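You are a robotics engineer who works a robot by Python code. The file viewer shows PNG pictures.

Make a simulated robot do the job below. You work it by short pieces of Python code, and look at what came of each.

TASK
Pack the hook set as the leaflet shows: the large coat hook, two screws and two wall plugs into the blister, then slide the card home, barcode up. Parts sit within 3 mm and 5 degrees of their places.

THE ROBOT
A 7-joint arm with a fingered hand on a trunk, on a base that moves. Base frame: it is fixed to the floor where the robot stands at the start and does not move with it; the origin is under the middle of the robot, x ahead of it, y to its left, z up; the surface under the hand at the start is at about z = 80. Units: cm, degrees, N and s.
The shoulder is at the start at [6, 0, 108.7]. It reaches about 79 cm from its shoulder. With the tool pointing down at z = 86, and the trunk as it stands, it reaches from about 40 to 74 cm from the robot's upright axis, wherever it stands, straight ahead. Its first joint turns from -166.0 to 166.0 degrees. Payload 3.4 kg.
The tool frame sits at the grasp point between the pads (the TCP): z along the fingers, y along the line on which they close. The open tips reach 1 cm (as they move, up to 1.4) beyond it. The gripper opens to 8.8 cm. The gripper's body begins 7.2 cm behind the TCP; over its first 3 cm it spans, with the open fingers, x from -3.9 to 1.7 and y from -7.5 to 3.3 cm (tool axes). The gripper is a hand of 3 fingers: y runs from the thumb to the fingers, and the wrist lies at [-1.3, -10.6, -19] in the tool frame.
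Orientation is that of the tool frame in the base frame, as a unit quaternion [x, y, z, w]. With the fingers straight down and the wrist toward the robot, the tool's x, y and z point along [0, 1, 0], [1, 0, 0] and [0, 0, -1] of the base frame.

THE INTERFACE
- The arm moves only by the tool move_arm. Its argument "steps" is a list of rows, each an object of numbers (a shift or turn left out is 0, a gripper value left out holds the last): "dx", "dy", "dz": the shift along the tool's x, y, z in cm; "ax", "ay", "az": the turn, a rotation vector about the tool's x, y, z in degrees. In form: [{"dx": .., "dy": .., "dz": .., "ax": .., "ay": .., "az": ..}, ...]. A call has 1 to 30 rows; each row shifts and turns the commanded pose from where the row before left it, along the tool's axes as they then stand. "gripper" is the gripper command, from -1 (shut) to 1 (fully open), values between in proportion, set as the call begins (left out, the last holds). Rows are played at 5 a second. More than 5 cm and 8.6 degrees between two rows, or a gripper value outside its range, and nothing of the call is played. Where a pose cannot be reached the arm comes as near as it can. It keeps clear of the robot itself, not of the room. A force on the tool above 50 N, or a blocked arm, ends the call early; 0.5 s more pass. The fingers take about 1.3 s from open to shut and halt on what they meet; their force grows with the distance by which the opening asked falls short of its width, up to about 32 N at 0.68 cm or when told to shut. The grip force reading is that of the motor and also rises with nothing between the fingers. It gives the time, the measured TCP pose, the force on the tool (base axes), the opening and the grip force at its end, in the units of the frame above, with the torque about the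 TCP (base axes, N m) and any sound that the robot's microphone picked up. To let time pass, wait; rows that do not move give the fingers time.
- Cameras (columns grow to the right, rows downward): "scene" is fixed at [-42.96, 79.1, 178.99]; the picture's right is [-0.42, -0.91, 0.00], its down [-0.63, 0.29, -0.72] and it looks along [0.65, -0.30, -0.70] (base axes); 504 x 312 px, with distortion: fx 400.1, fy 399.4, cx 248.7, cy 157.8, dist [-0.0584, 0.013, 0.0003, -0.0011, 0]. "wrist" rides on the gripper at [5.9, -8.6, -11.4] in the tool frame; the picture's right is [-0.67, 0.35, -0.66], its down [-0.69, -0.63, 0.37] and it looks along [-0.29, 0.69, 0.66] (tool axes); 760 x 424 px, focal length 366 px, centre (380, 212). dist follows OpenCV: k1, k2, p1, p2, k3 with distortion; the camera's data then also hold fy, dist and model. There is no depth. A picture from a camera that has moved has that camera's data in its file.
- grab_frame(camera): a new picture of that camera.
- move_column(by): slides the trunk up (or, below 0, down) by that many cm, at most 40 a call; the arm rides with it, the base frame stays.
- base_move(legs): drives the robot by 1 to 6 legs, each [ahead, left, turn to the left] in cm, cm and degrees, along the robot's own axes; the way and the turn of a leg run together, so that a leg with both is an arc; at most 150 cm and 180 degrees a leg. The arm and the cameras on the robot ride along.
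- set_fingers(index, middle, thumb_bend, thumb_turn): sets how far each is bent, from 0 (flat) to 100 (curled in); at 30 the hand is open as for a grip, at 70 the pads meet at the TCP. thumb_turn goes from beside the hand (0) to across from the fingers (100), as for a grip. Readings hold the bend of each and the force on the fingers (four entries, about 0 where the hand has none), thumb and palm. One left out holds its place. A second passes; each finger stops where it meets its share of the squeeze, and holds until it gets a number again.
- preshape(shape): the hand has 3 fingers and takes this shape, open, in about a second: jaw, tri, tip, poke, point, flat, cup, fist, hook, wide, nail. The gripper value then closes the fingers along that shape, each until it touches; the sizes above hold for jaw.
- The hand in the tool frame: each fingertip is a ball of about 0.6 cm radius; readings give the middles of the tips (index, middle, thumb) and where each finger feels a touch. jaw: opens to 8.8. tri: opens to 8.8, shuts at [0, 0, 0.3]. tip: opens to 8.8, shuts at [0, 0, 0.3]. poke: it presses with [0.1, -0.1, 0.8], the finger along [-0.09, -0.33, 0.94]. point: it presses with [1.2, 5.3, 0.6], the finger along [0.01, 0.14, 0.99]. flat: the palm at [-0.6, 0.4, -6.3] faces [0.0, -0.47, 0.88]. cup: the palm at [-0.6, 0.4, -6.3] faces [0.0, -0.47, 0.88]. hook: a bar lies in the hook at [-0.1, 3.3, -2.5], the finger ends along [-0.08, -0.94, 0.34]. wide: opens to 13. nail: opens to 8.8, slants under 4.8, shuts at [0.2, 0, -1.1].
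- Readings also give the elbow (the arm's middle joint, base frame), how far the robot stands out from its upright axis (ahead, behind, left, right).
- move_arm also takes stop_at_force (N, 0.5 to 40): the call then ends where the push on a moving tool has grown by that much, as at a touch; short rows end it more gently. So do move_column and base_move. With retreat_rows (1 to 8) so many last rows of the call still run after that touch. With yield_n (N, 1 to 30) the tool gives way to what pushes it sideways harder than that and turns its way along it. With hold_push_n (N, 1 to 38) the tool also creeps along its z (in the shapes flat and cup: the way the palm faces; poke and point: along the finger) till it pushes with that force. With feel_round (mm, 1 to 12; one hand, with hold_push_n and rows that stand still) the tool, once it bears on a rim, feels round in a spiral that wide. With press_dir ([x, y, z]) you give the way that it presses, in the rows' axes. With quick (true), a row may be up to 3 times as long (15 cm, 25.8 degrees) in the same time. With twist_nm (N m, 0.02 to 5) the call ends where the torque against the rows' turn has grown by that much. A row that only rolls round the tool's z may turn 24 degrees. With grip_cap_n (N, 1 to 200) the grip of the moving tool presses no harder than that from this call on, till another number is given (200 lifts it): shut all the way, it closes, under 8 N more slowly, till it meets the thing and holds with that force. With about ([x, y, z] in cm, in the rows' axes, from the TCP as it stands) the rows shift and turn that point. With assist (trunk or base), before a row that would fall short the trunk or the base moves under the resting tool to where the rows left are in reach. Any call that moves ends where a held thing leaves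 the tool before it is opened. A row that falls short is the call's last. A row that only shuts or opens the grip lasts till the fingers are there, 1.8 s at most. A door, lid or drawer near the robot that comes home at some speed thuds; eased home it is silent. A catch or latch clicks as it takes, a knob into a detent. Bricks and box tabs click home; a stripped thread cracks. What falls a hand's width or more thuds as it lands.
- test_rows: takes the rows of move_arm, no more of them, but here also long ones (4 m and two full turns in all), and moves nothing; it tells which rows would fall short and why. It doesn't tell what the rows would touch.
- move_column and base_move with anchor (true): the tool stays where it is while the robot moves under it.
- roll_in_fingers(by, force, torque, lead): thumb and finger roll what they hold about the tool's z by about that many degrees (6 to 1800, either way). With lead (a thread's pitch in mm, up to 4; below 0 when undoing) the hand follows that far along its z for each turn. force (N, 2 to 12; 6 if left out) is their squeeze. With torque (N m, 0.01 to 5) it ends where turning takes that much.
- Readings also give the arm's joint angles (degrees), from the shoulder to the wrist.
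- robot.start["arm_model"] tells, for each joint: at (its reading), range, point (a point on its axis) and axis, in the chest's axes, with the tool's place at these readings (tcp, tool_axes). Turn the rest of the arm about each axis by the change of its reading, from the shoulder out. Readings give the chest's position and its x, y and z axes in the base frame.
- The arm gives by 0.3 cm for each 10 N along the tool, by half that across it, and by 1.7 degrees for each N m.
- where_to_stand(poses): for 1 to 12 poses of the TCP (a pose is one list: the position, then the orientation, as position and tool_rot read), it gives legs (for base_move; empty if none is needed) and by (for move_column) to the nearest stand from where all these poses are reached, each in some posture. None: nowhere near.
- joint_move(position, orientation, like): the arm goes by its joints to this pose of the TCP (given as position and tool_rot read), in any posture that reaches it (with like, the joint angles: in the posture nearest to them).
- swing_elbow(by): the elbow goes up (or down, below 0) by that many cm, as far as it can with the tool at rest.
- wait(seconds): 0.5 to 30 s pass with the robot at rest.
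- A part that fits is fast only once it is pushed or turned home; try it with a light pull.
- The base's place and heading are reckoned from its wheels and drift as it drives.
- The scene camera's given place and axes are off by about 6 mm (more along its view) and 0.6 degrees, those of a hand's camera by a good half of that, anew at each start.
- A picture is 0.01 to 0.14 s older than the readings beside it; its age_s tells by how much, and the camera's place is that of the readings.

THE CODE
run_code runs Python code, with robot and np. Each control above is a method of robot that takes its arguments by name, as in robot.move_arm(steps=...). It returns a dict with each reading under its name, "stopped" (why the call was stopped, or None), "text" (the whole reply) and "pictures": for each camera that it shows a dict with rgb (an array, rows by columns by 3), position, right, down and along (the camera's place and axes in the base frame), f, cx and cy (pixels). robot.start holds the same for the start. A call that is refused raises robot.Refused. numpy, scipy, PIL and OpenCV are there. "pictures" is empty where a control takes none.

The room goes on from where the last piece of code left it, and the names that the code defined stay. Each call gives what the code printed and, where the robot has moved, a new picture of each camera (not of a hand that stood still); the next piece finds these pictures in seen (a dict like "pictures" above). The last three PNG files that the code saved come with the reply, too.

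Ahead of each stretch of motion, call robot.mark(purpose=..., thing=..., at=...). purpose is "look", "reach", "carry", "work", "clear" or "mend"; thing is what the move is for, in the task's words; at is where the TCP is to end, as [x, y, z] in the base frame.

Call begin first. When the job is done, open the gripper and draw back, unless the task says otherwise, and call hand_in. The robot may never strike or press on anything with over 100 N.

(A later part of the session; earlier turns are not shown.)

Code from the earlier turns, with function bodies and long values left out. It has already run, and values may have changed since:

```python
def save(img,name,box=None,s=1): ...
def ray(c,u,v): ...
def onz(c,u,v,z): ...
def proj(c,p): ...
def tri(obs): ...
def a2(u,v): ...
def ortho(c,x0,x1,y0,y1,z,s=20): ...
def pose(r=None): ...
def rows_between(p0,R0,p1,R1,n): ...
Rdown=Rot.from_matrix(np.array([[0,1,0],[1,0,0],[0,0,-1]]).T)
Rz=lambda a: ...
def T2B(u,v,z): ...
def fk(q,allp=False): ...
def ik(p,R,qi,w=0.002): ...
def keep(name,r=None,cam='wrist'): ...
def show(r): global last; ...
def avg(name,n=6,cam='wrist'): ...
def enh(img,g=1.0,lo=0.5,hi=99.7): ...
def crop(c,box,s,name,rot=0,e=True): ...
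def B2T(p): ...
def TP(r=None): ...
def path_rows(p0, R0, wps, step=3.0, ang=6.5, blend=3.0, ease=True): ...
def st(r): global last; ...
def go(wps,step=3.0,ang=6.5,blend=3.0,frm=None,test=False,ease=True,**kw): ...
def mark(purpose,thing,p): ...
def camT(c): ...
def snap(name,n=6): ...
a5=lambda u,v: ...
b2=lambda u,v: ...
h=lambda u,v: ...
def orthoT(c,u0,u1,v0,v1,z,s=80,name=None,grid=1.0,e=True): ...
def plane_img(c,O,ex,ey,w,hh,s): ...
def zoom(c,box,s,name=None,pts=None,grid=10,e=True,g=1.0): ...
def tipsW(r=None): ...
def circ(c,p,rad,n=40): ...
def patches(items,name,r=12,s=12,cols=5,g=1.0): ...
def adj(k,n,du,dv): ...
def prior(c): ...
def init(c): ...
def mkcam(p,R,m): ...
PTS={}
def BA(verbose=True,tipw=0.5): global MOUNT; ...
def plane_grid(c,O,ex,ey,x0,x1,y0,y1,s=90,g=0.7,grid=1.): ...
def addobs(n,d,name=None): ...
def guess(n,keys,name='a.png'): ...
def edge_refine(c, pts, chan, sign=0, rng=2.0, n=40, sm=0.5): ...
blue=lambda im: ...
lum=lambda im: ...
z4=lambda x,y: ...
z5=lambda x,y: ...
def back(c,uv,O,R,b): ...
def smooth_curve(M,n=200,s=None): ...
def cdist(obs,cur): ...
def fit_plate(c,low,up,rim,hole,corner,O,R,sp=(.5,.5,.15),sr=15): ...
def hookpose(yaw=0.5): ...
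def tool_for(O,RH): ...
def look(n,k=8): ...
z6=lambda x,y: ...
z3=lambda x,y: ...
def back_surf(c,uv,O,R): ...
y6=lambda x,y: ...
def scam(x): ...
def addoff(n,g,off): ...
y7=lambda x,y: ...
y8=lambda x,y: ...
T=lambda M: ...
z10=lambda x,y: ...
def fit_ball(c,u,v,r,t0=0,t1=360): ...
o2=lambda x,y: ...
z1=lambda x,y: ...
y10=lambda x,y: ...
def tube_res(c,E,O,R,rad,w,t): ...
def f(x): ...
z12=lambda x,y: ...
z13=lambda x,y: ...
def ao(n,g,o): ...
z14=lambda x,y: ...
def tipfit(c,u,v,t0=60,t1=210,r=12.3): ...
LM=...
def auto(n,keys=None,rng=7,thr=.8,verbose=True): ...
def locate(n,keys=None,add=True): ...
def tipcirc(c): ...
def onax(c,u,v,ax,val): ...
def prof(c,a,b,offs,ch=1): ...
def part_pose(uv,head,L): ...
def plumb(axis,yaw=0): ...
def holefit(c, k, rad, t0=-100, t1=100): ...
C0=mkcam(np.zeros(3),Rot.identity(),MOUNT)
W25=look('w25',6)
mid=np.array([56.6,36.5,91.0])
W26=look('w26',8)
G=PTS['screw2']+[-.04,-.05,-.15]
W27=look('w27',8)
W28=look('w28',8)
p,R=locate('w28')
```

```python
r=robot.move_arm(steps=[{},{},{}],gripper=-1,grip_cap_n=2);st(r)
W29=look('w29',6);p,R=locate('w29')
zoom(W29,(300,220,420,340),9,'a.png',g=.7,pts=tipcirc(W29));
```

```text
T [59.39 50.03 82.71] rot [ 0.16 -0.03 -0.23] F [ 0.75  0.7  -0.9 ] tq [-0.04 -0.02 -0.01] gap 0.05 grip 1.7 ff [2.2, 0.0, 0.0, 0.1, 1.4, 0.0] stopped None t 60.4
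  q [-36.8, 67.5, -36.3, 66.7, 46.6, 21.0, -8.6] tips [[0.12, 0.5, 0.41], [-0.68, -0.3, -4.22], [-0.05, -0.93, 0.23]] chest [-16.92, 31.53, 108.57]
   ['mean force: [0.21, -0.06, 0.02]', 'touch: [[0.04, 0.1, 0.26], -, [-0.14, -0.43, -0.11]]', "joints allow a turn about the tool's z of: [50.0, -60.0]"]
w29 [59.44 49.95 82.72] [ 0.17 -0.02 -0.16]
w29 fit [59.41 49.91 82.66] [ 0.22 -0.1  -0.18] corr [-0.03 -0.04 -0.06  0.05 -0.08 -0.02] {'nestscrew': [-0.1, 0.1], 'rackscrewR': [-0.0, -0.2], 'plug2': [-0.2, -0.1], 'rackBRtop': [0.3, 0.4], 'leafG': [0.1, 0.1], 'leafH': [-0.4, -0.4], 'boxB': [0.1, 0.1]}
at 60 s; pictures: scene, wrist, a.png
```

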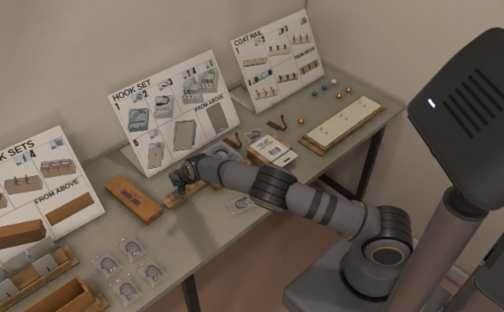

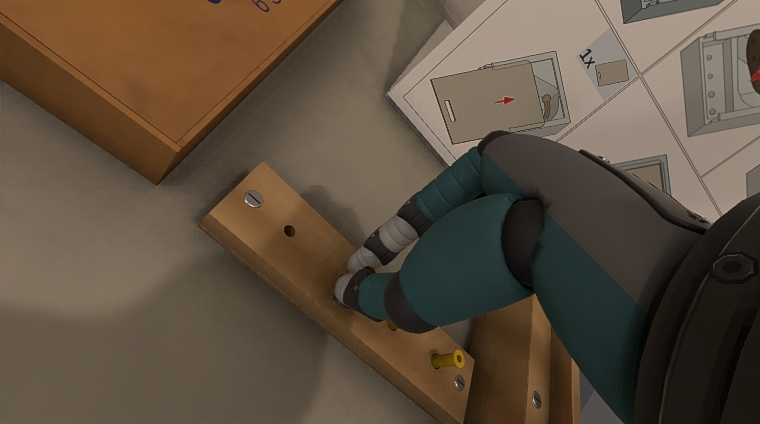

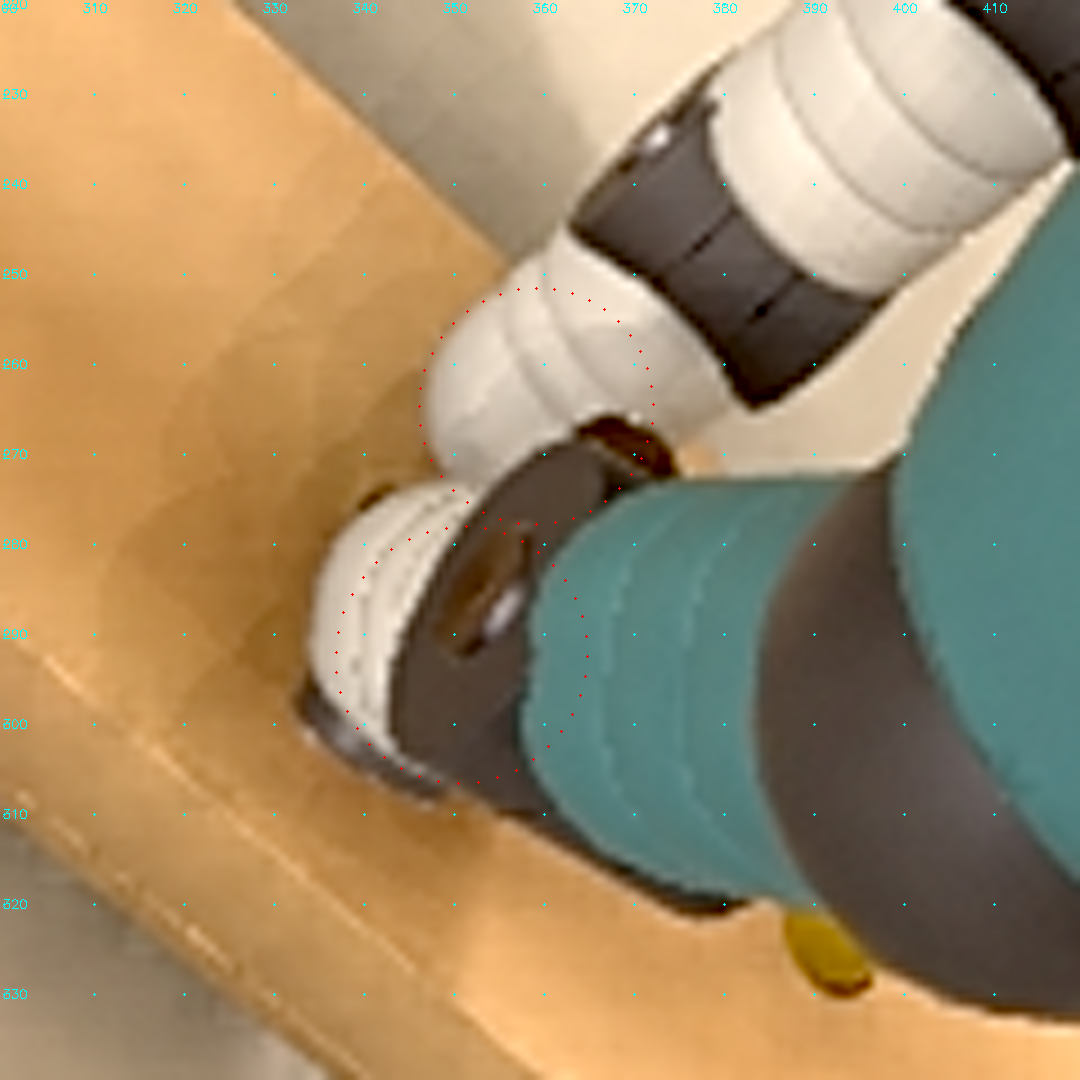

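```python
r=robot.wait(seconds=0.6);st(r)
W30=look('w30',6);p,R=locate('w30')
im=np.hstack([zoom(c,(325,245,390,315),11,g=.6,grid=10) for c in (W29,W30)]);save(im,'a.png')
```

```text
T [59.38 50.03 82.71] rot [ 0.16 -0.03 -0.23] F [ 0.89 -0.18 -0.1 ] tq [ 0.02 -0.03  0.01] gap 0.1 grip 1.9 ff [2.2, 0.0, 0.0, 0.0, 1.2, 0.1] stopped None t 61.0
  q [-36.8, 67.5, -36.3, 66.7, 46.6, 21.0, -8.6] tips [[0.12, 0.5, 0.41], [-0.68, -0.3, -4.22], [-0.05, -0.93, 0.23]] chest [-16.92, 31.53, 108.57]
   ['mean force: [0.58, 0.66, -0.39]', 'touch: [[0.03, 0.09, 0.29], -, [-0.04, -0.47, -0.07]]']
w30 [59.43 49.95 82.72] [ 0.17 -0.02 -0.16]
w30 fit [59.4  49.91 82.66] [ 0.21 -0.11 -0.18] corr [-0.03 -0.04 -0.07  0.05 -0.09 -0.01] {'nestscrew': [-0.1, 0.1], 'rackscrewR': [-0.0, -0.2], 'plug2': [-0.2, -0.1], 'rackBRtop': [0.3, 0.5], 'leafG': [0.1, 0.1], 'leafH': [-0.4, -0.4], 'boxB': [0.1, 0.1]}
at 61 s; pictures: scene, wrist, a.png
```

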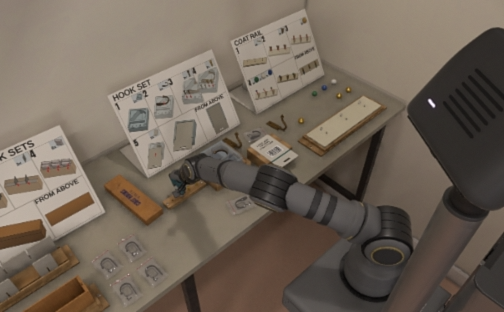

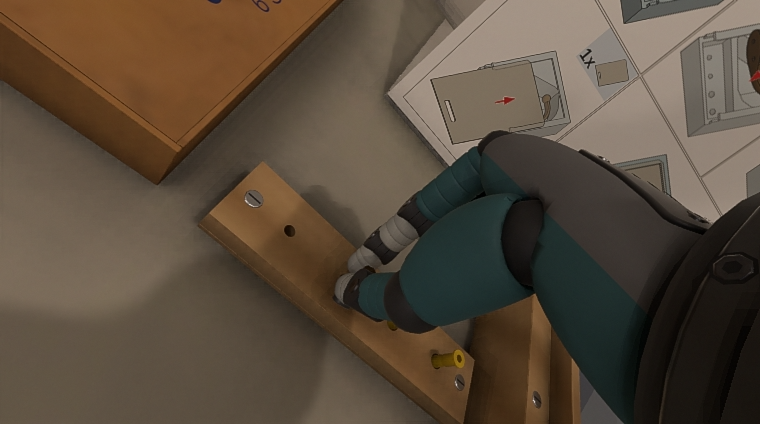

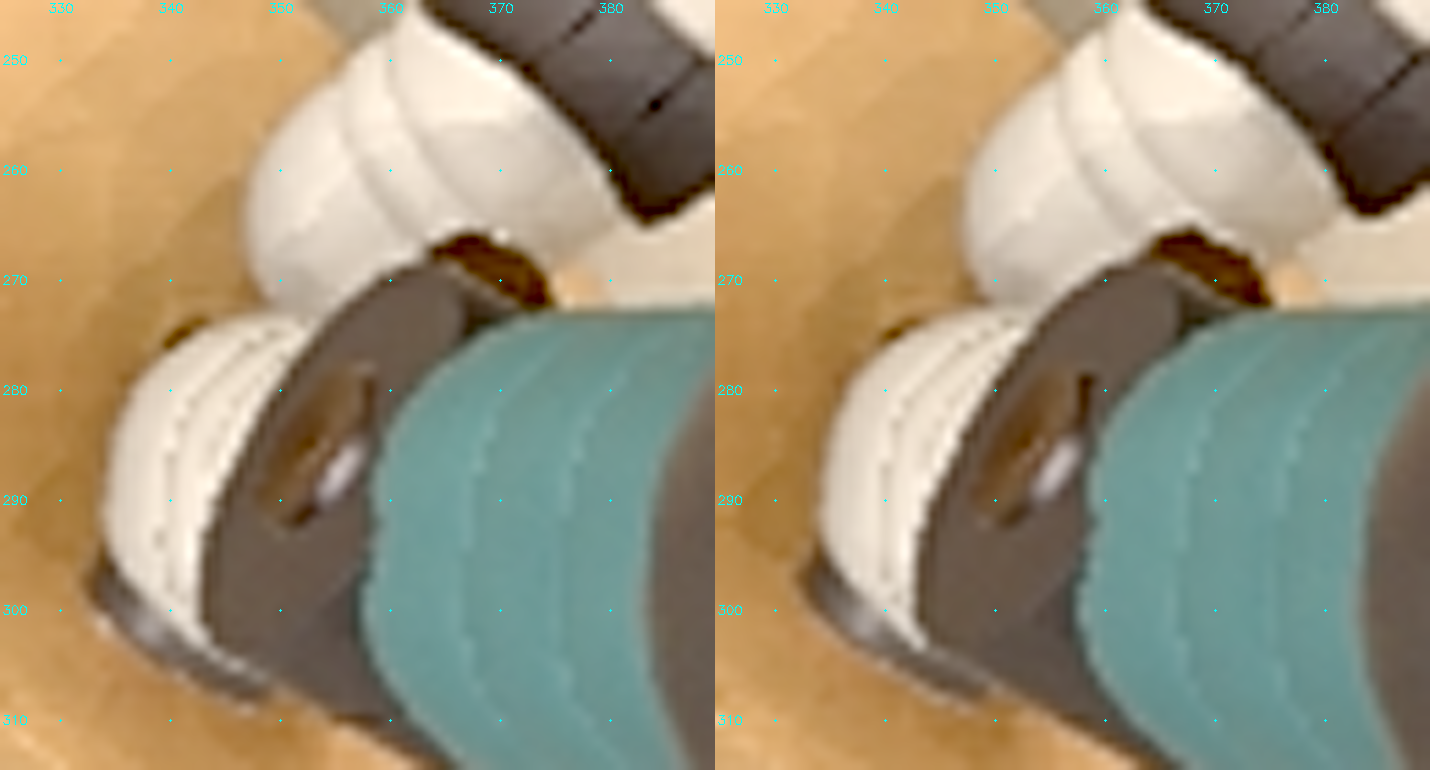

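```python
mark('carry','second screw',[56.5,33.3,87.4])
go([(p+[0,.12,.55],R)],step=.3,frm=(p,R))
W31=look('w31',6);p,R=locate('w31')
im=np.hstack([zoom(c,(320,245,385,315),11,g=.6,grid=10) for c in (W30,W31)]);save(im,'a.png')
```

```text
T [59.29 50.18 83.15] rot [ 0.07 -0.09 -0.3 ] F [ 1.18 -0.59  0.2 ] tq [-0.05 -0.    0.  ] gap 0.1 grip 1.5 ff [2.0, 0.1, 0.0, 0.0, 1.4, 0.1] stopped None t 61.8
  q [-37.3, 66.8, -36.8, 67.1, 46.4, 21.4, -8.2] tips [[0.12, 0.5, 0.41], [-0.68, -0.3, -4.22], [-0.05, -0.93, 0.23]] chest [-16.92, 31.53, 108.57]
   ['touch: [[-0.03, 0.19, 0.36], -, [-0.12, -0.51, -0.15]]', "joints allow a turn about the tool's z of: [50.0, -60.0]"]
w31 [59.31 50.14 83.19] [ 0.16 -0.15 -0.22]
w31 fit [59.33 50.07 83.18] [ 0.19 -0.12 -0.2 ] corr [ 0.02 -0.07 -0.01  0.03  0.03  0.03] {'nestscrew': [-0.1, -0.0], 'rackscrewR': [0.1, -0.2], 'plug2': [-0.0, -0.0], 'rackBRtop': [0.2, 0.3], 'leafG': [-0.0, 0.1], 'leafH': [-0.1, -0.2], 'boxB': [0.0, 0.1]}
at 62 s; pictures: scene, wrist, a.png
```

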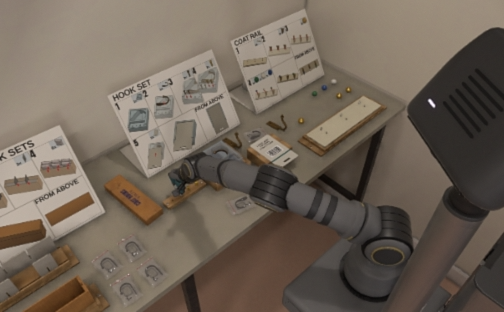

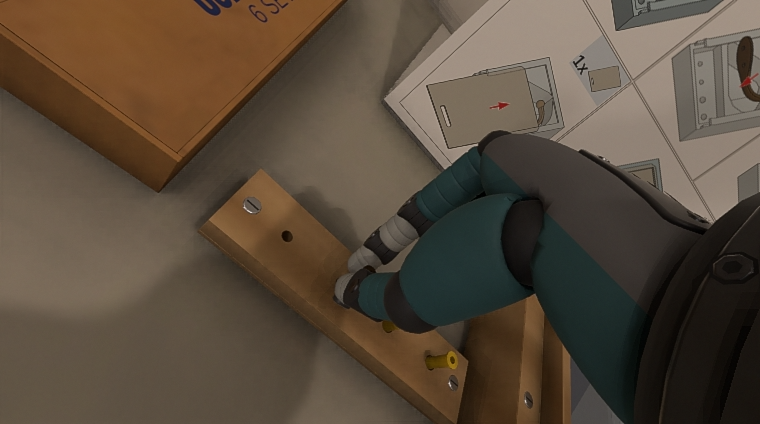

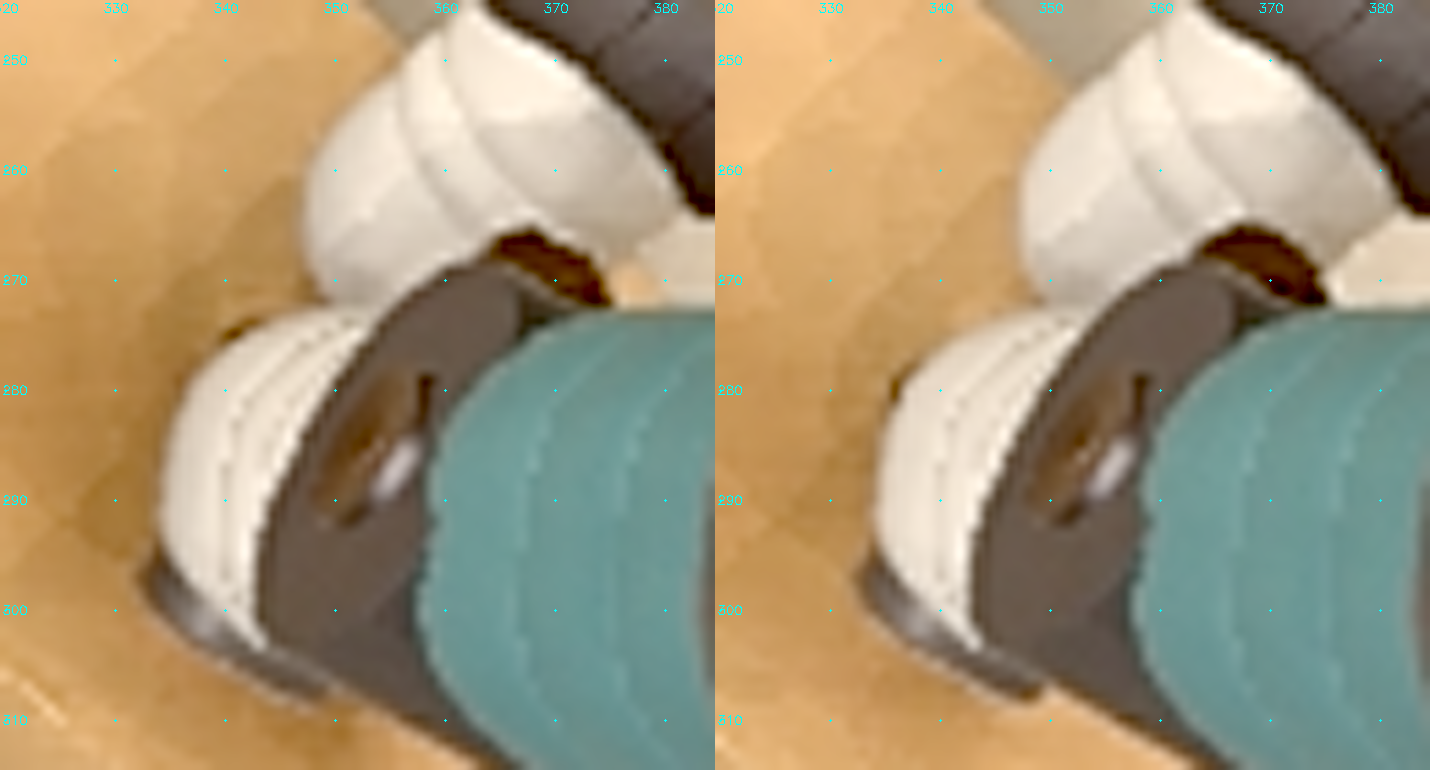

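```python
go([(p+[0,0,2.2],R)],step=.7,frm=(p,R))
W32=look('w32',10);p,R=locate('w32')
zoom(W32,(305,250,385,320),15,'a.png',g=.6,grid=5);
```

```text
T [59.26 50.04 85.45] rot [ 0.16 -0.03 -0.23] F [-0.23  0.91 -1.  ] tq [ 0.01 -0.03 -0.02] gap 0.1 grip 1.9 ff [1.4, 0.0, 0.1, 0.0, 1.4, 0.0] stopped None t 63.3
  q [-38.8, 65.2, -39.8, 67.6, 47.9, 24.2, -8.8] tips [[0.12, 0.5, 0.41], [-0.68, -0.3, -4.22], [-0.05, -0.93, 0.23]] chest [-16.92, 31.54, 108.79]
   ['touch: [[0.05, 0.1, 0.13], -, [-0.06, -0.34, 0.07]]', "joints allow a turn about the tool's z of: [50.0, -60.0]"]
w32 [59.34 50.14 85.47] [ 0.2  -0.02 -0.21]
w32 fit [59.43 50.09 85.45] [ 0.23 -0.08 -0.18] corr [ 0.09 -0.05 -0.02  0.03 -0.06  0.03] {'nestscrew': [-0.1, 0.1], 'rackscrewR': [0.1, -0.2], 'plug2': [-0.1, -0.1], 'rackBRtop': [0.0, 0.3], 'leafG': [0.0, 0.0], 'leafH': [-0.2, -0.3], 'boxB': [0.2, 0.1]}
at 63 s; pictures: scene, wrist, a.png
```

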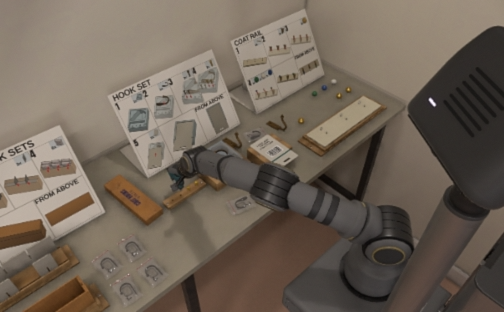

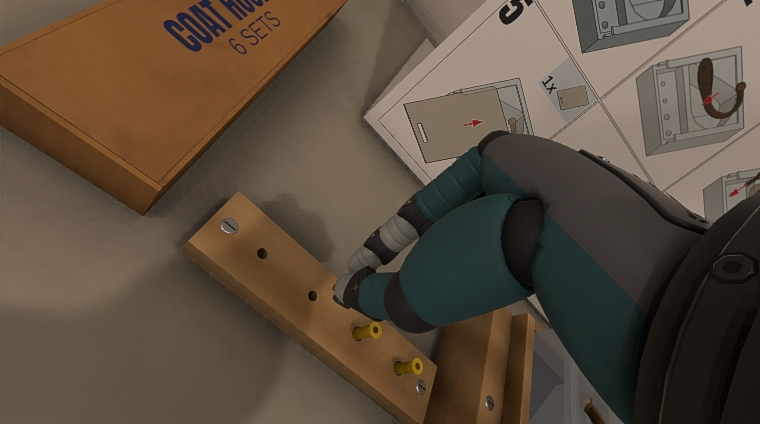

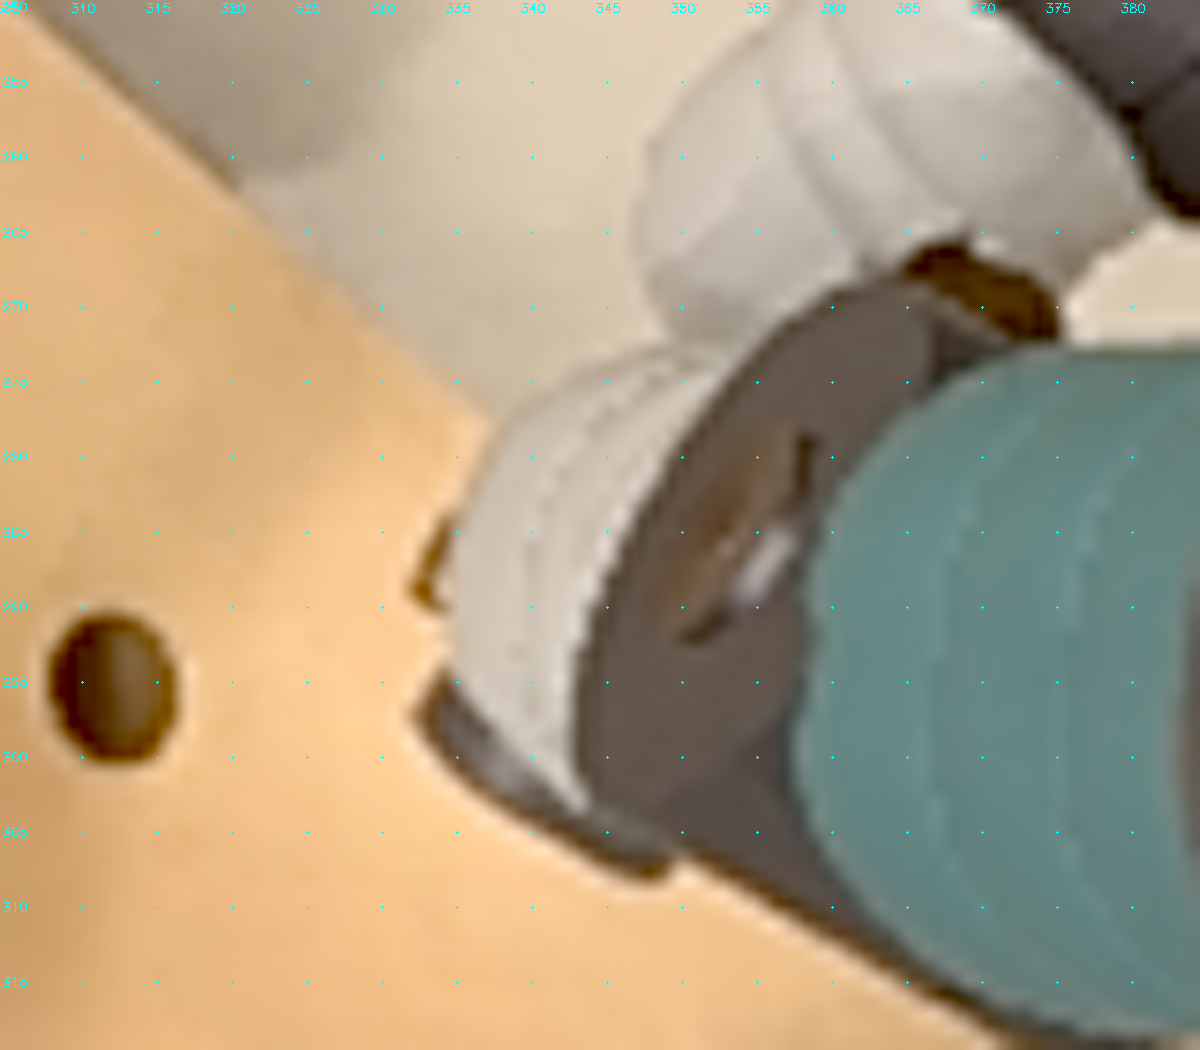

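```python
HEAD=onax(C0,368,274.3,2,-.27);tipT,axT=part_pose((331.8,289.2),HEAD,2.47);Rt=plumb(axT);print(HEAD,tipT,axT,np.degrees((Rt*Rdown.inv()).as_rotvec()))
hov=PTS['H2']+[-.1,.05,0.8]-Rt.apply(tipT);print(hov)
go([([59,47,91],R),([56.7,34.5,91.3],Rt),(hov,Rt)],step=2.2,blend=2.5,frm=(p,R))
W33=look('w33',10);p,R=locate('w33');print('tip',p+R.apply(tipT),'H2',PTS['H2'],holefit(W33,'H2',.25))
zoom(W33,(285,245,385,335),12,'a.png',g=.8,pts=np.vstack([proj(C0,tipT),proj(W33,PTS['H2'])]));
```

```text
[-0.12 -0.07 -0.27] [-0.1  -0.19  2.2 ] [ 0.01 -0.05  1.  ] [-0.52 -2.76  0.  ]
[56.54 33.52 88.82]
T [56.42 33.37 88.85] rot [-0.76 -2.26  0.18] F [ 0.1  -0.35  0.1 ] tq [-0.   -0.01  0.03] gap 0.12 grip 2.1 ff [1.4, 0.0, 0.1, 0.1, 1.4, 0.0] stopped None t 66.0
  q [-11.7, 44.3, -19.5, 89.1, 56.4, 14.3, -49.8] tips [[0.17, 0.4, 0.34], [-0.68, -0.3, -4.22], [-0.05, -0.93, 0.23]] chest [-16.85, 31.42, 108.67]
   ['touch: [[-0.02, 0.18, 0.22], -, [-0.1, -0.46, 0.06]]', "joints allow a turn about the tool's z of: [100.0, -80.0]"]
w33 [56.41 33.37 88.83] [-0.67 -2.25  0.21]
w33 fit [56.38 33.39 88.79] [-0.71 -2.23  0.24] corr [-0.03  0.02 -0.04 -0.04  0.02  0.02] {'nestscrew': [-0.1, 0.0], 'plug1': [0.0, -0.0], 'plug2': [-0.0, 0.0], 'rackBRtop': [0.2, 0.1], 'nestBLtop': [-0.1, -0.2], 'leafL': [0.0, 0.1]}
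tip [56.27 33.26 86.59] H2 [56.56 33.35 85.82] (array([322.15, 288.07]), array([56.49, 33.38,  0.25]))
at 66 s; pictures: scene, wrist, a.png
```

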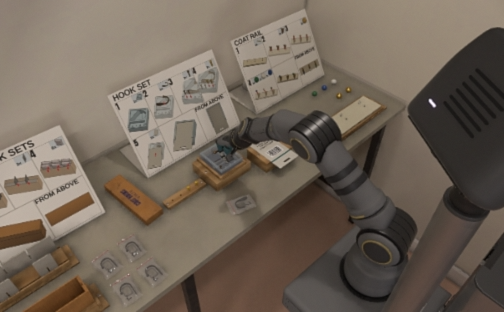

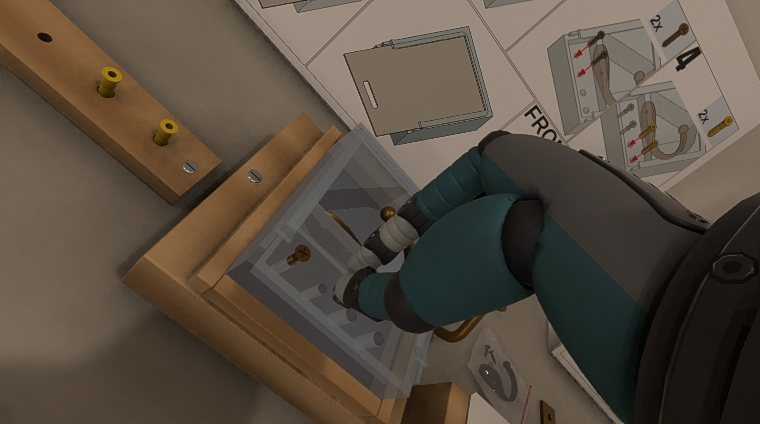

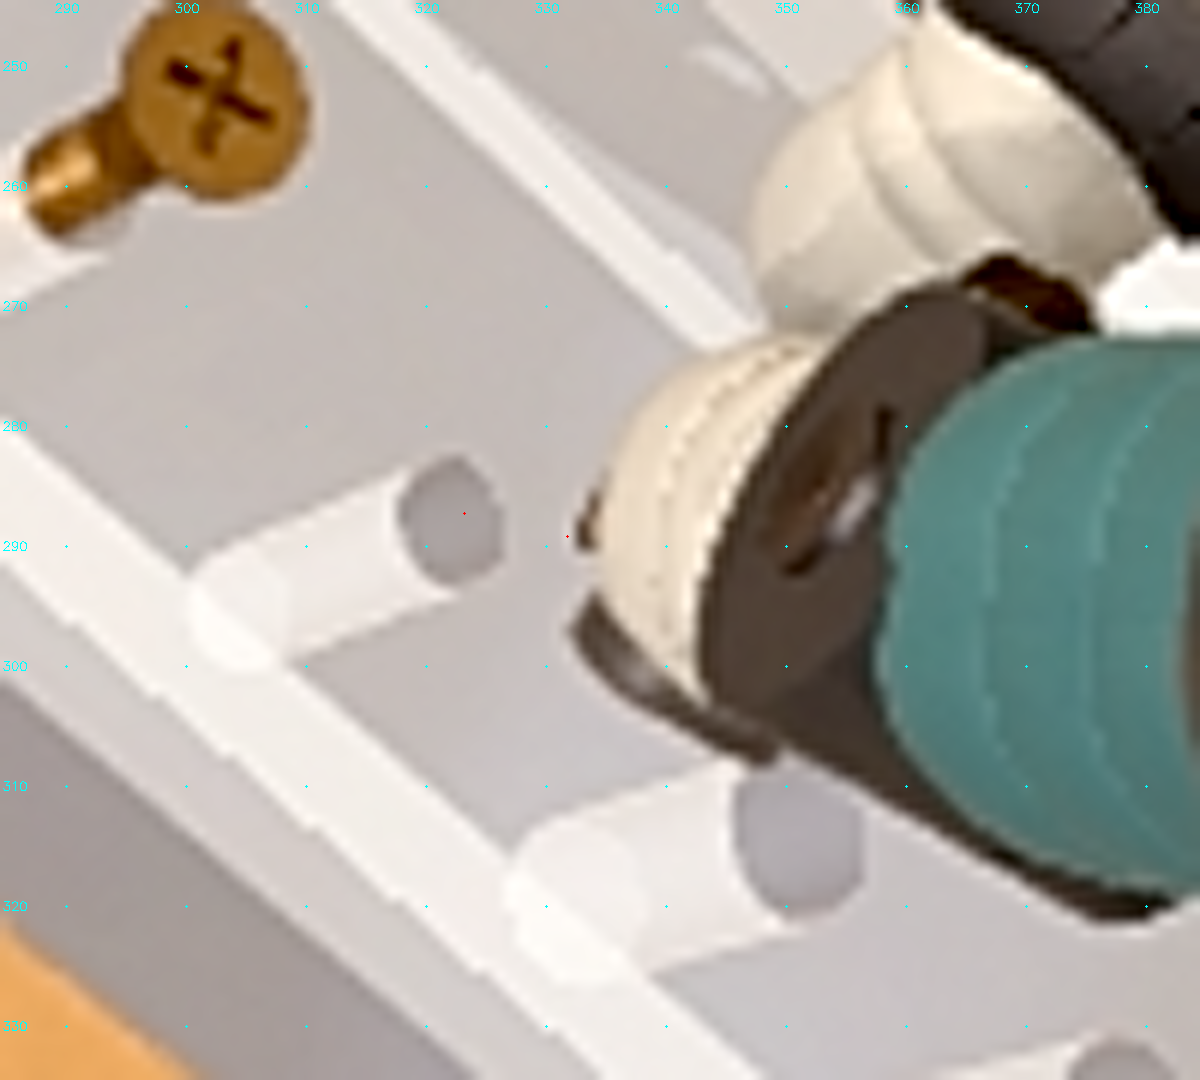

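```python
for k in ['H1','H2','H3','H4','FwallL']: LM.pop(k,None)
print(tri([(W26,323.8,307.2),(W33,302.5,252.6)]))
tipT,axT=part_pose((332.4,289.5),HEAD,2.47);Hc=np.array([56.49,33.38,85.82])
tgt=Hc+[0,0,0.1]-R.apply(tipT)
go([(tgt+[0,0,.35],R),(tgt,R)],step=.3,blend=.2,frm=(p,R),stop_at_force=3)
W34=look('w34',10);p,R=locate('w34');print('tip',p+R.apply(tipT),'H2',Hc)
zoom(W34,(300,255,380,330),14,'a.png',g=.9,pts=np.vstack([proj(C0,tipT),proj(W34,Hc)]),grid=5);
```

```text
(array([56.51, 35.41, 86.8 ]), [array([-0.2,  0.1]), array([ 0.3, -0. ])])
T [56.72 33.75 88.19] rot [-0.76 -2.26  0.18] F [-0.51  0.37  0.7 ] tq [-0.01 -0.02  0.02] gap 0.12 grip 1.7 ff [1.4, 0.0, 0.0, 0.1, 1.4, 0.0] stopped None t 67.3
  q [-11.6, 45.5, -19.1, 88.1, 56.6, 14.0, -49.6] tips [[0.17, 0.4, 0.34], [-0.68, -0.3, -4.22], [-0.05, -0.93, 0.23]] chest [-16.85, 31.42, 108.67]
   ['touch: [[0.01, 0.14, 0.25], -, [-0.1, -0.36, 0.01]]', "joints allow a turn about the tool's z of: [90.0, -80.0]"]
w34 [56.75 33.73 88.16] [-0.67 -2.3   0.26]
w34 fit [56.7  33.62 88.21] [-0.71 -2.28  0.23] corr [-0.06 -0.11  0.05 -0.05  0.02 -0.03] {'nestscrew': [-0.0, 0.1], 'rackscrewR': [0.1, 0.1], 'plug1': [-0.1, -0.1], 'plug2': [-0.1, -0.1], 'rackBRtop': [0.3, 0.1], 'nestBLtop': [0.0, -0.3], 'leafL': [0.0, 0.2]}
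tip [56.6  33.46 86.01] H2 [56.49 33.38 85.82]
at 67 s; pictures: scene, wrist, a.png
```

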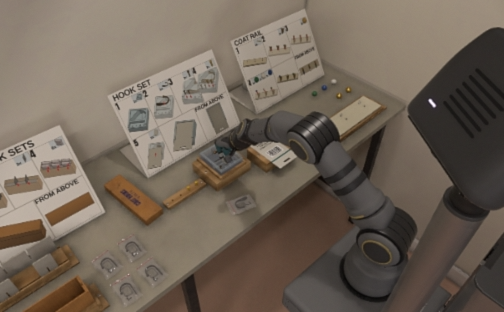

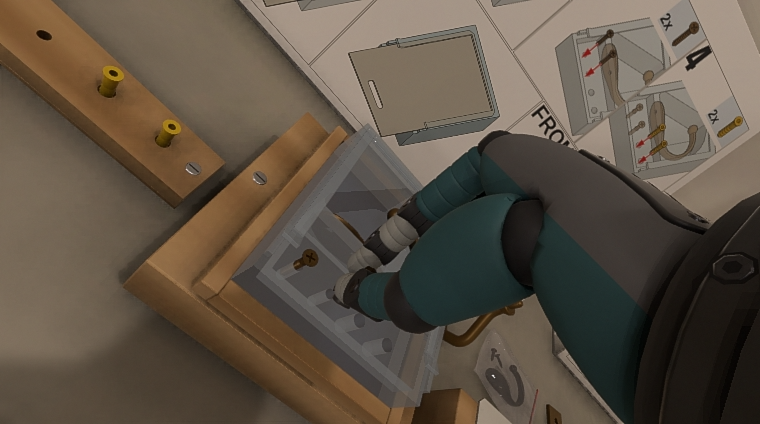

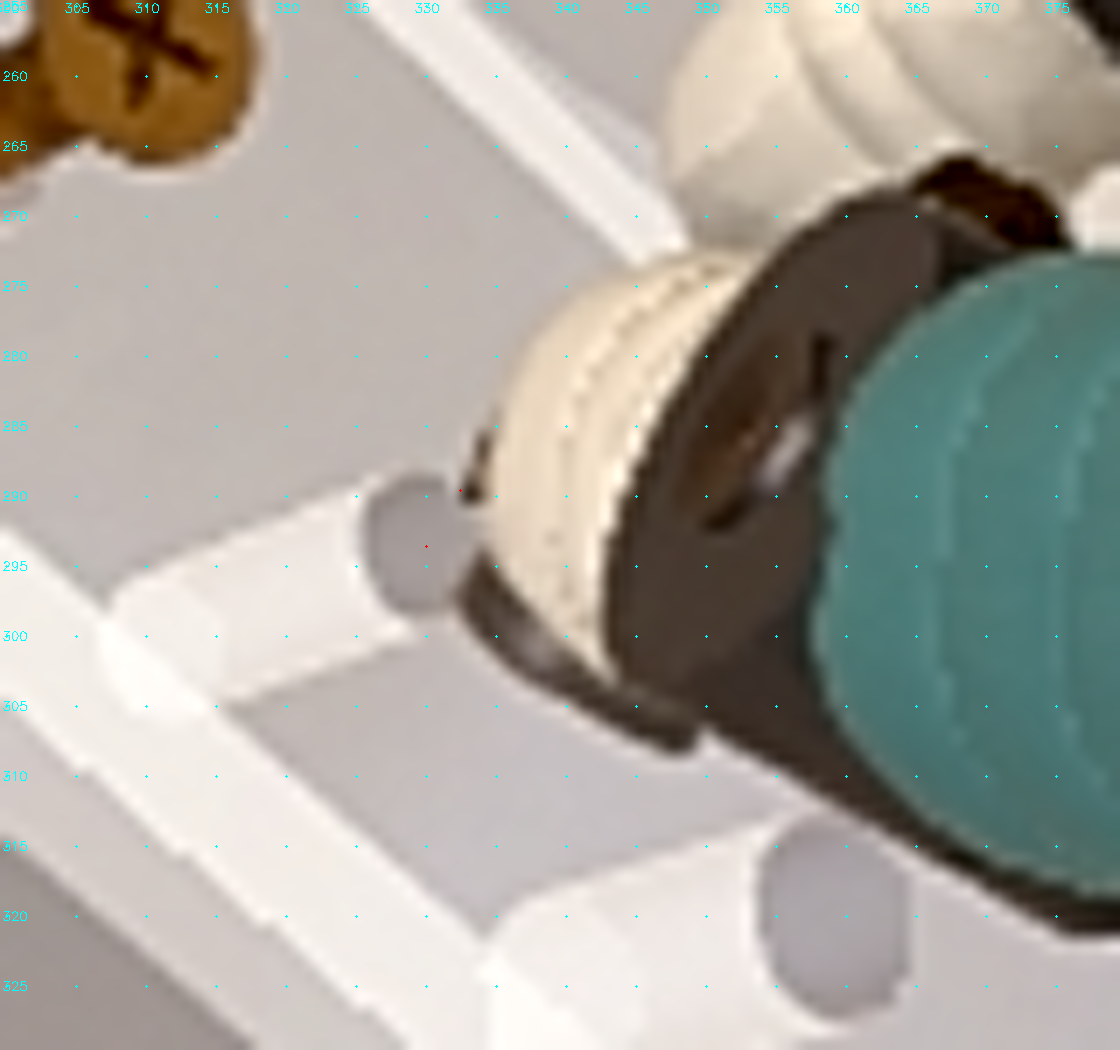

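```python
go([(p+[-.1,-.08,-.06],R),(p+[-.1,-.08,-.24],R)],step=.13,blend=.02,frm=(p,R),stop_at_force=3)
W35=look('w35',10);p,R=locate('w35');print('tip',p+R.apply(tipT),'H2',Hc)
zoom(W35,(300,255,380,330),14,'a.png',g=.9,pts=np.vstack([proj(C0,tipT),proj(W35,Hc)]),grid=5);
```

```text
T [56.47 33.66 87.94] rot [-0.76 -2.26  0.18] F [ 0.38 -0.44  0.6 ] tq [-0.02 -0.03 -0.01] gap 0.12 grip 2.0 ff [1.4, 0.1, 0.0, 0.0, 1.4, 0.0] stopped None t 68.3
  q [-10.9, 45.3, -18.2, 88.7, 56.9, 13.4, -50.6] tips [[0.17, 0.4, 0.34], [-0.68, -0.3, -4.22], [-0.05, -0.93, 0.23]] chest [-16.85, 31.42, 108.67]
   ['touch: [[-0.02, 0.18, 0.18], -, [-0.12, -0.35, 0.07]]', "joints allow a turn about the tool's z of: [90.0, -80.0]"]
w35 [56.59 33.54 88.  ] [-0.75 -2.29  0.22]
w35 fit [56.51 33.54 88.03] [-0.76 -2.26  0.26] corr [-0.08  0.    0.03 -0.01  0.03  0.04] {'nestscrew': [-0.0, 0.3], 'rackscrewR': [0.1, 0.2], 'plug1': [-0.0, -0.1], 'plug2': [-0.2, -0.1], 'rackBRtop': [0.3, -0.0], 'nestBLtop': [-0.1, -0.4], 'leafL': [-0.0, 0.2]}
tip [56.41 33.38 85.83] H2 [56.49 33.38 85.82]
at 68 s; pictures: scene, wrist, a.png
```

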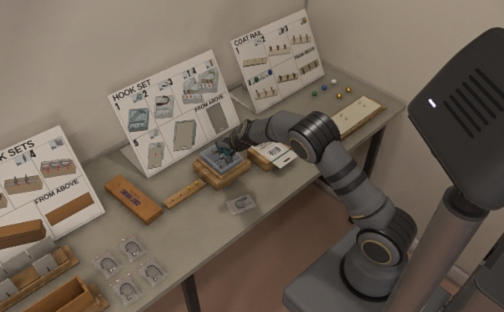

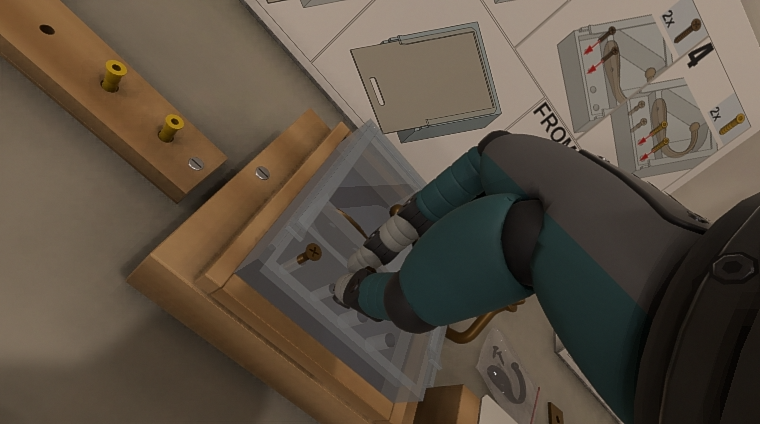

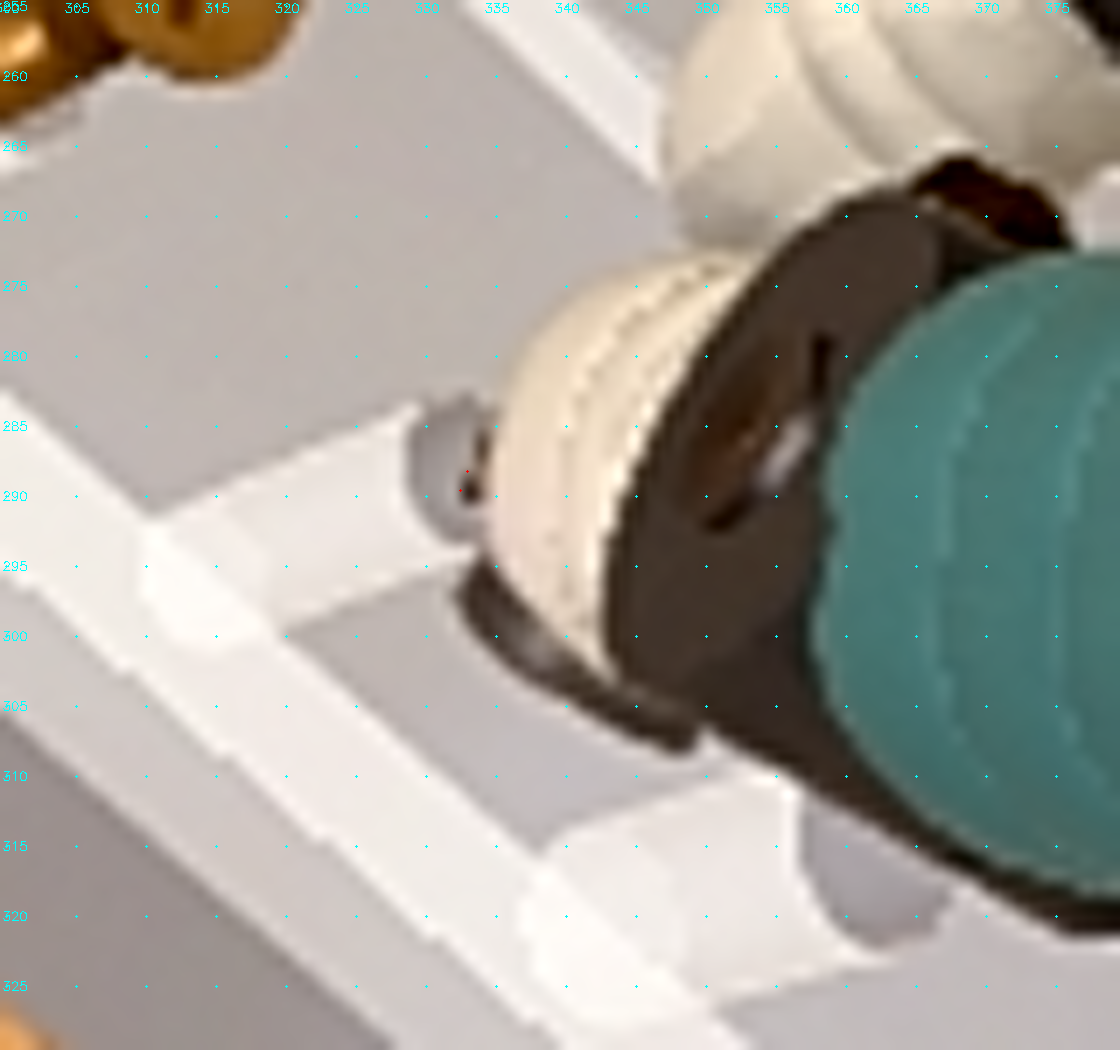

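```python
go([(p+[.09,0,-.15],R),(p+[.1,0,-.66],R)],step=.18,blend=.05,frm=(p,R),stop_at_force=3)
W36=look('w36',8);p,R=locate('w36');print('tip',p+R.apply(tipT),'H2',Hc)
zoom(W36,(300,255,380,330),14,'a.png',g=.9,pts=np.vstack([proj(C0,tipT),proj(W36,Hc)]),grid=5);
```

```text
T [56.61 33.55 87.25] rot [-0.76 -2.26  0.18] F [-0.47 -0.16 -0.5 ] tq [ 0.    0.01 -0.02] gap 0.12 grip 2.2 ff [1.4, 0.0, 0.0, 0.0, 1.3, 0.1] stopped None t 69.7
  q [-10.0, 46.1, -16.9, 88.3, 57.4, 12.5, -51.4] tips [[0.17, 0.4, 0.34], [-0.68, -0.3, -4.22], [-0.05, -0.93, 0.23]] chest [-16.85, 31.42, 108.67]
   ['touch: [[-0.02, 0.11, 0.22], -, [-0.11, -0.4, -0.05]]', "joints allow a turn about the tool's z of: [90.0, -80.0]"]
w36 [56.6  33.57 87.29] [-0.67 -2.26  0.19]
w36 fit [56.6  33.56 87.36] [-0.71 -2.27  0.24] corr [-0.   -0.02  0.07 -0.04 -0.01  0.05] {'nestscrew': [-0.1, 0.2], 'rackscrewR': [0.2, 0.4], 'plug1': [-0.0, -0.1], 'plug2': [-0.2, -0.2], 'rackBRtop': [0.6, -0.0], 'nestBLtop': [-0.1, -0.6], 'leafL': [-0.1, 0.2]}
tip [56.51 33.4  85.15] H2 [56.49 33.38 85.82]
at 70 s; pictures: scene, wrist, a.png
```

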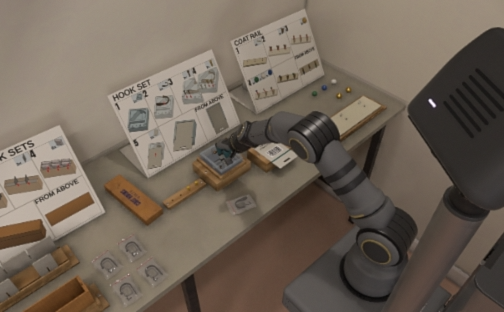

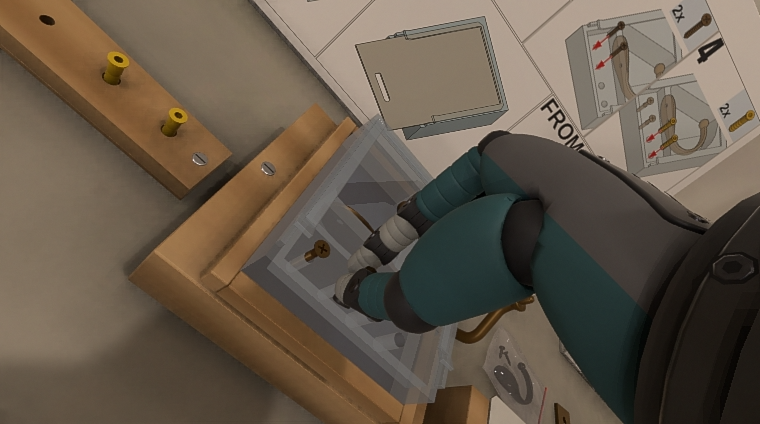

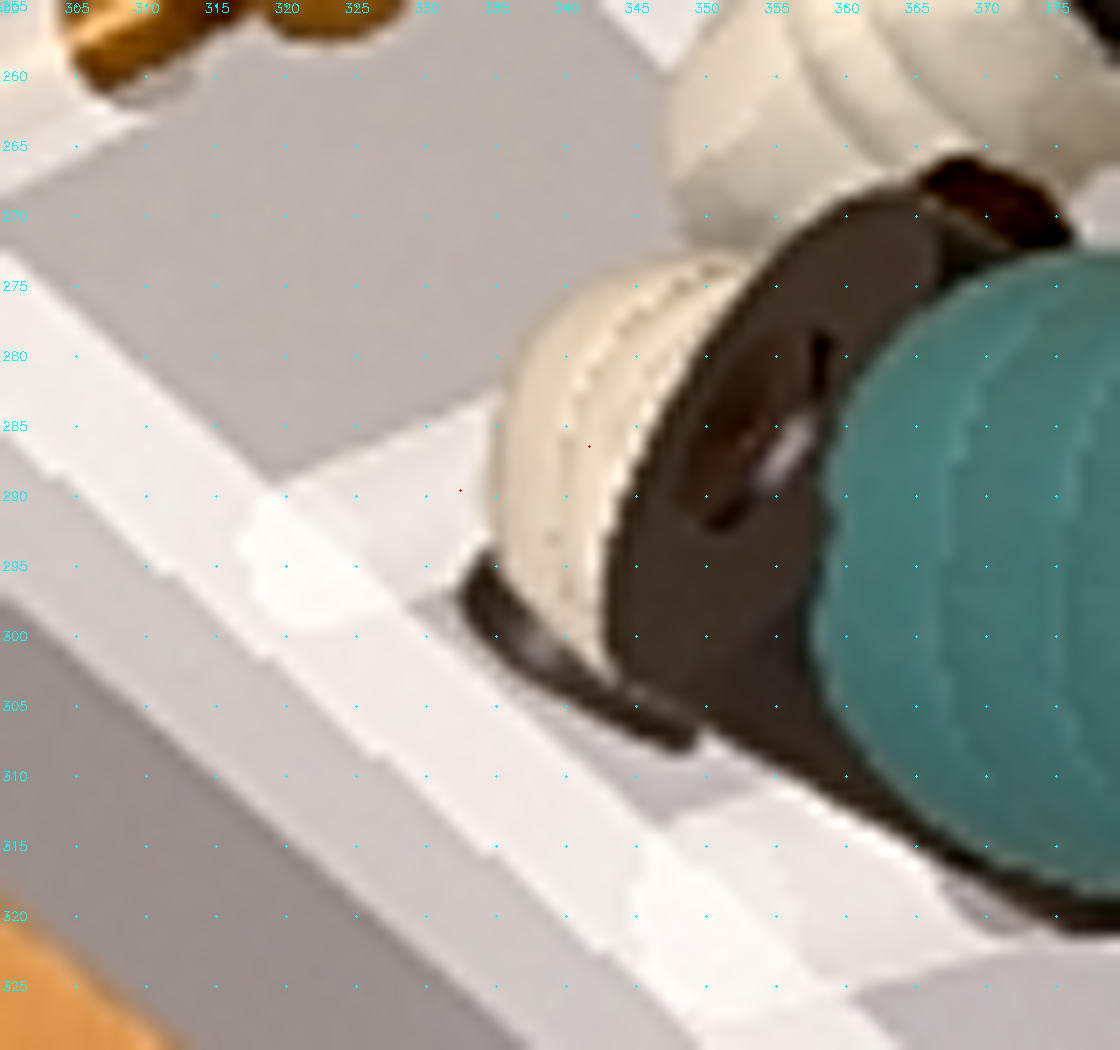

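```python
mark('clear','second screw',[56.8,35,91])
r=robot.move_arm(steps=[{}],gripper=-0.78);st(r)
mid=np.array([56.8,35.0,91.0])
go([(p+[.1,0,1.6],R),(mid,Rdown)],step=1.2,ang=4,blend=1,frm=(p,R))
W37=look('w37',8);locate('w37')
zoom(W37,(250,240,370,360),10,'a.png',g=.9,pts=proj(W37,[PTS[k] for k in('H1','H2','H3')]));
```

```text
T [56.59 33.54 87.25] rot [-0.76 -2.26  0.18] F [ 0.54 -0.28 -1.2 ] tq [-0.01 -0.01 -0.04] gap 1.06 grip 0.2 ff [0.9, 0.0, 0.0, 0.1, 0.6, 0.0] stopped None t 71.1
  q [-10.0, 46.1, -17.0, 88.3, 57.4, 12.5, -51.4] tips [[0.12, 0.93, 0.27], [-0.69, -0.25, -4.11], [0.02, -1.16, 0.19]] chest [-16.85, 31.41, 108.67]
   ['mean force: [0.19, -0.13, 0.17]', 'touch: [[0.33, 1.6, 0.58], -, [0.03, -1.81, 0.3]]', "joints allow a turn about the tool's z of: [90.0, -80.0]"]
T [56.79 34.85 90.81] rot [ 0.04 -0.25 -0.23] F [-0.    0.32  0.4 ] tq [ 0.01 -0.01  0.  ] gap 1.05 grip 0.1 ff [0.1, 0.0, 0.0, 0.1, 0.0, 0.0] stopped None t 72.7
  q [-19.0, 44.8, -28.0, 85.8, 50.9, 21.5, -38.4] tips [[0.03, 1.08, 0.35], [-0.74, -0.26, -4.03], [-0.03, -1.14, 0.21]] chest [-16.85, 31.43, 108.67]
   ["joints allow a turn about the tool's z of: [90.0, -70.0]"]
w37 [56.77 34.82 90.83] [ 0.03 -0.2  -0.18]
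w37 fit [56.78 34.93 90.87] [ 0.04 -0.25 -0.18] corr [ 0.01  0.11  0.03  0.   -0.05  0.  ] {'nestscrew': [-0.0, -0.2], 'plug1': [-0.1, -0.0], 'plug2': [-0.1, 0.0], 'rackBRtop': [0.2, 0.1], 'nestBLtop': [-0.1, 0.0], 'leafL': [0.2, -0.0]}
at 73 s; pictures: scene, wrist, a.png
```

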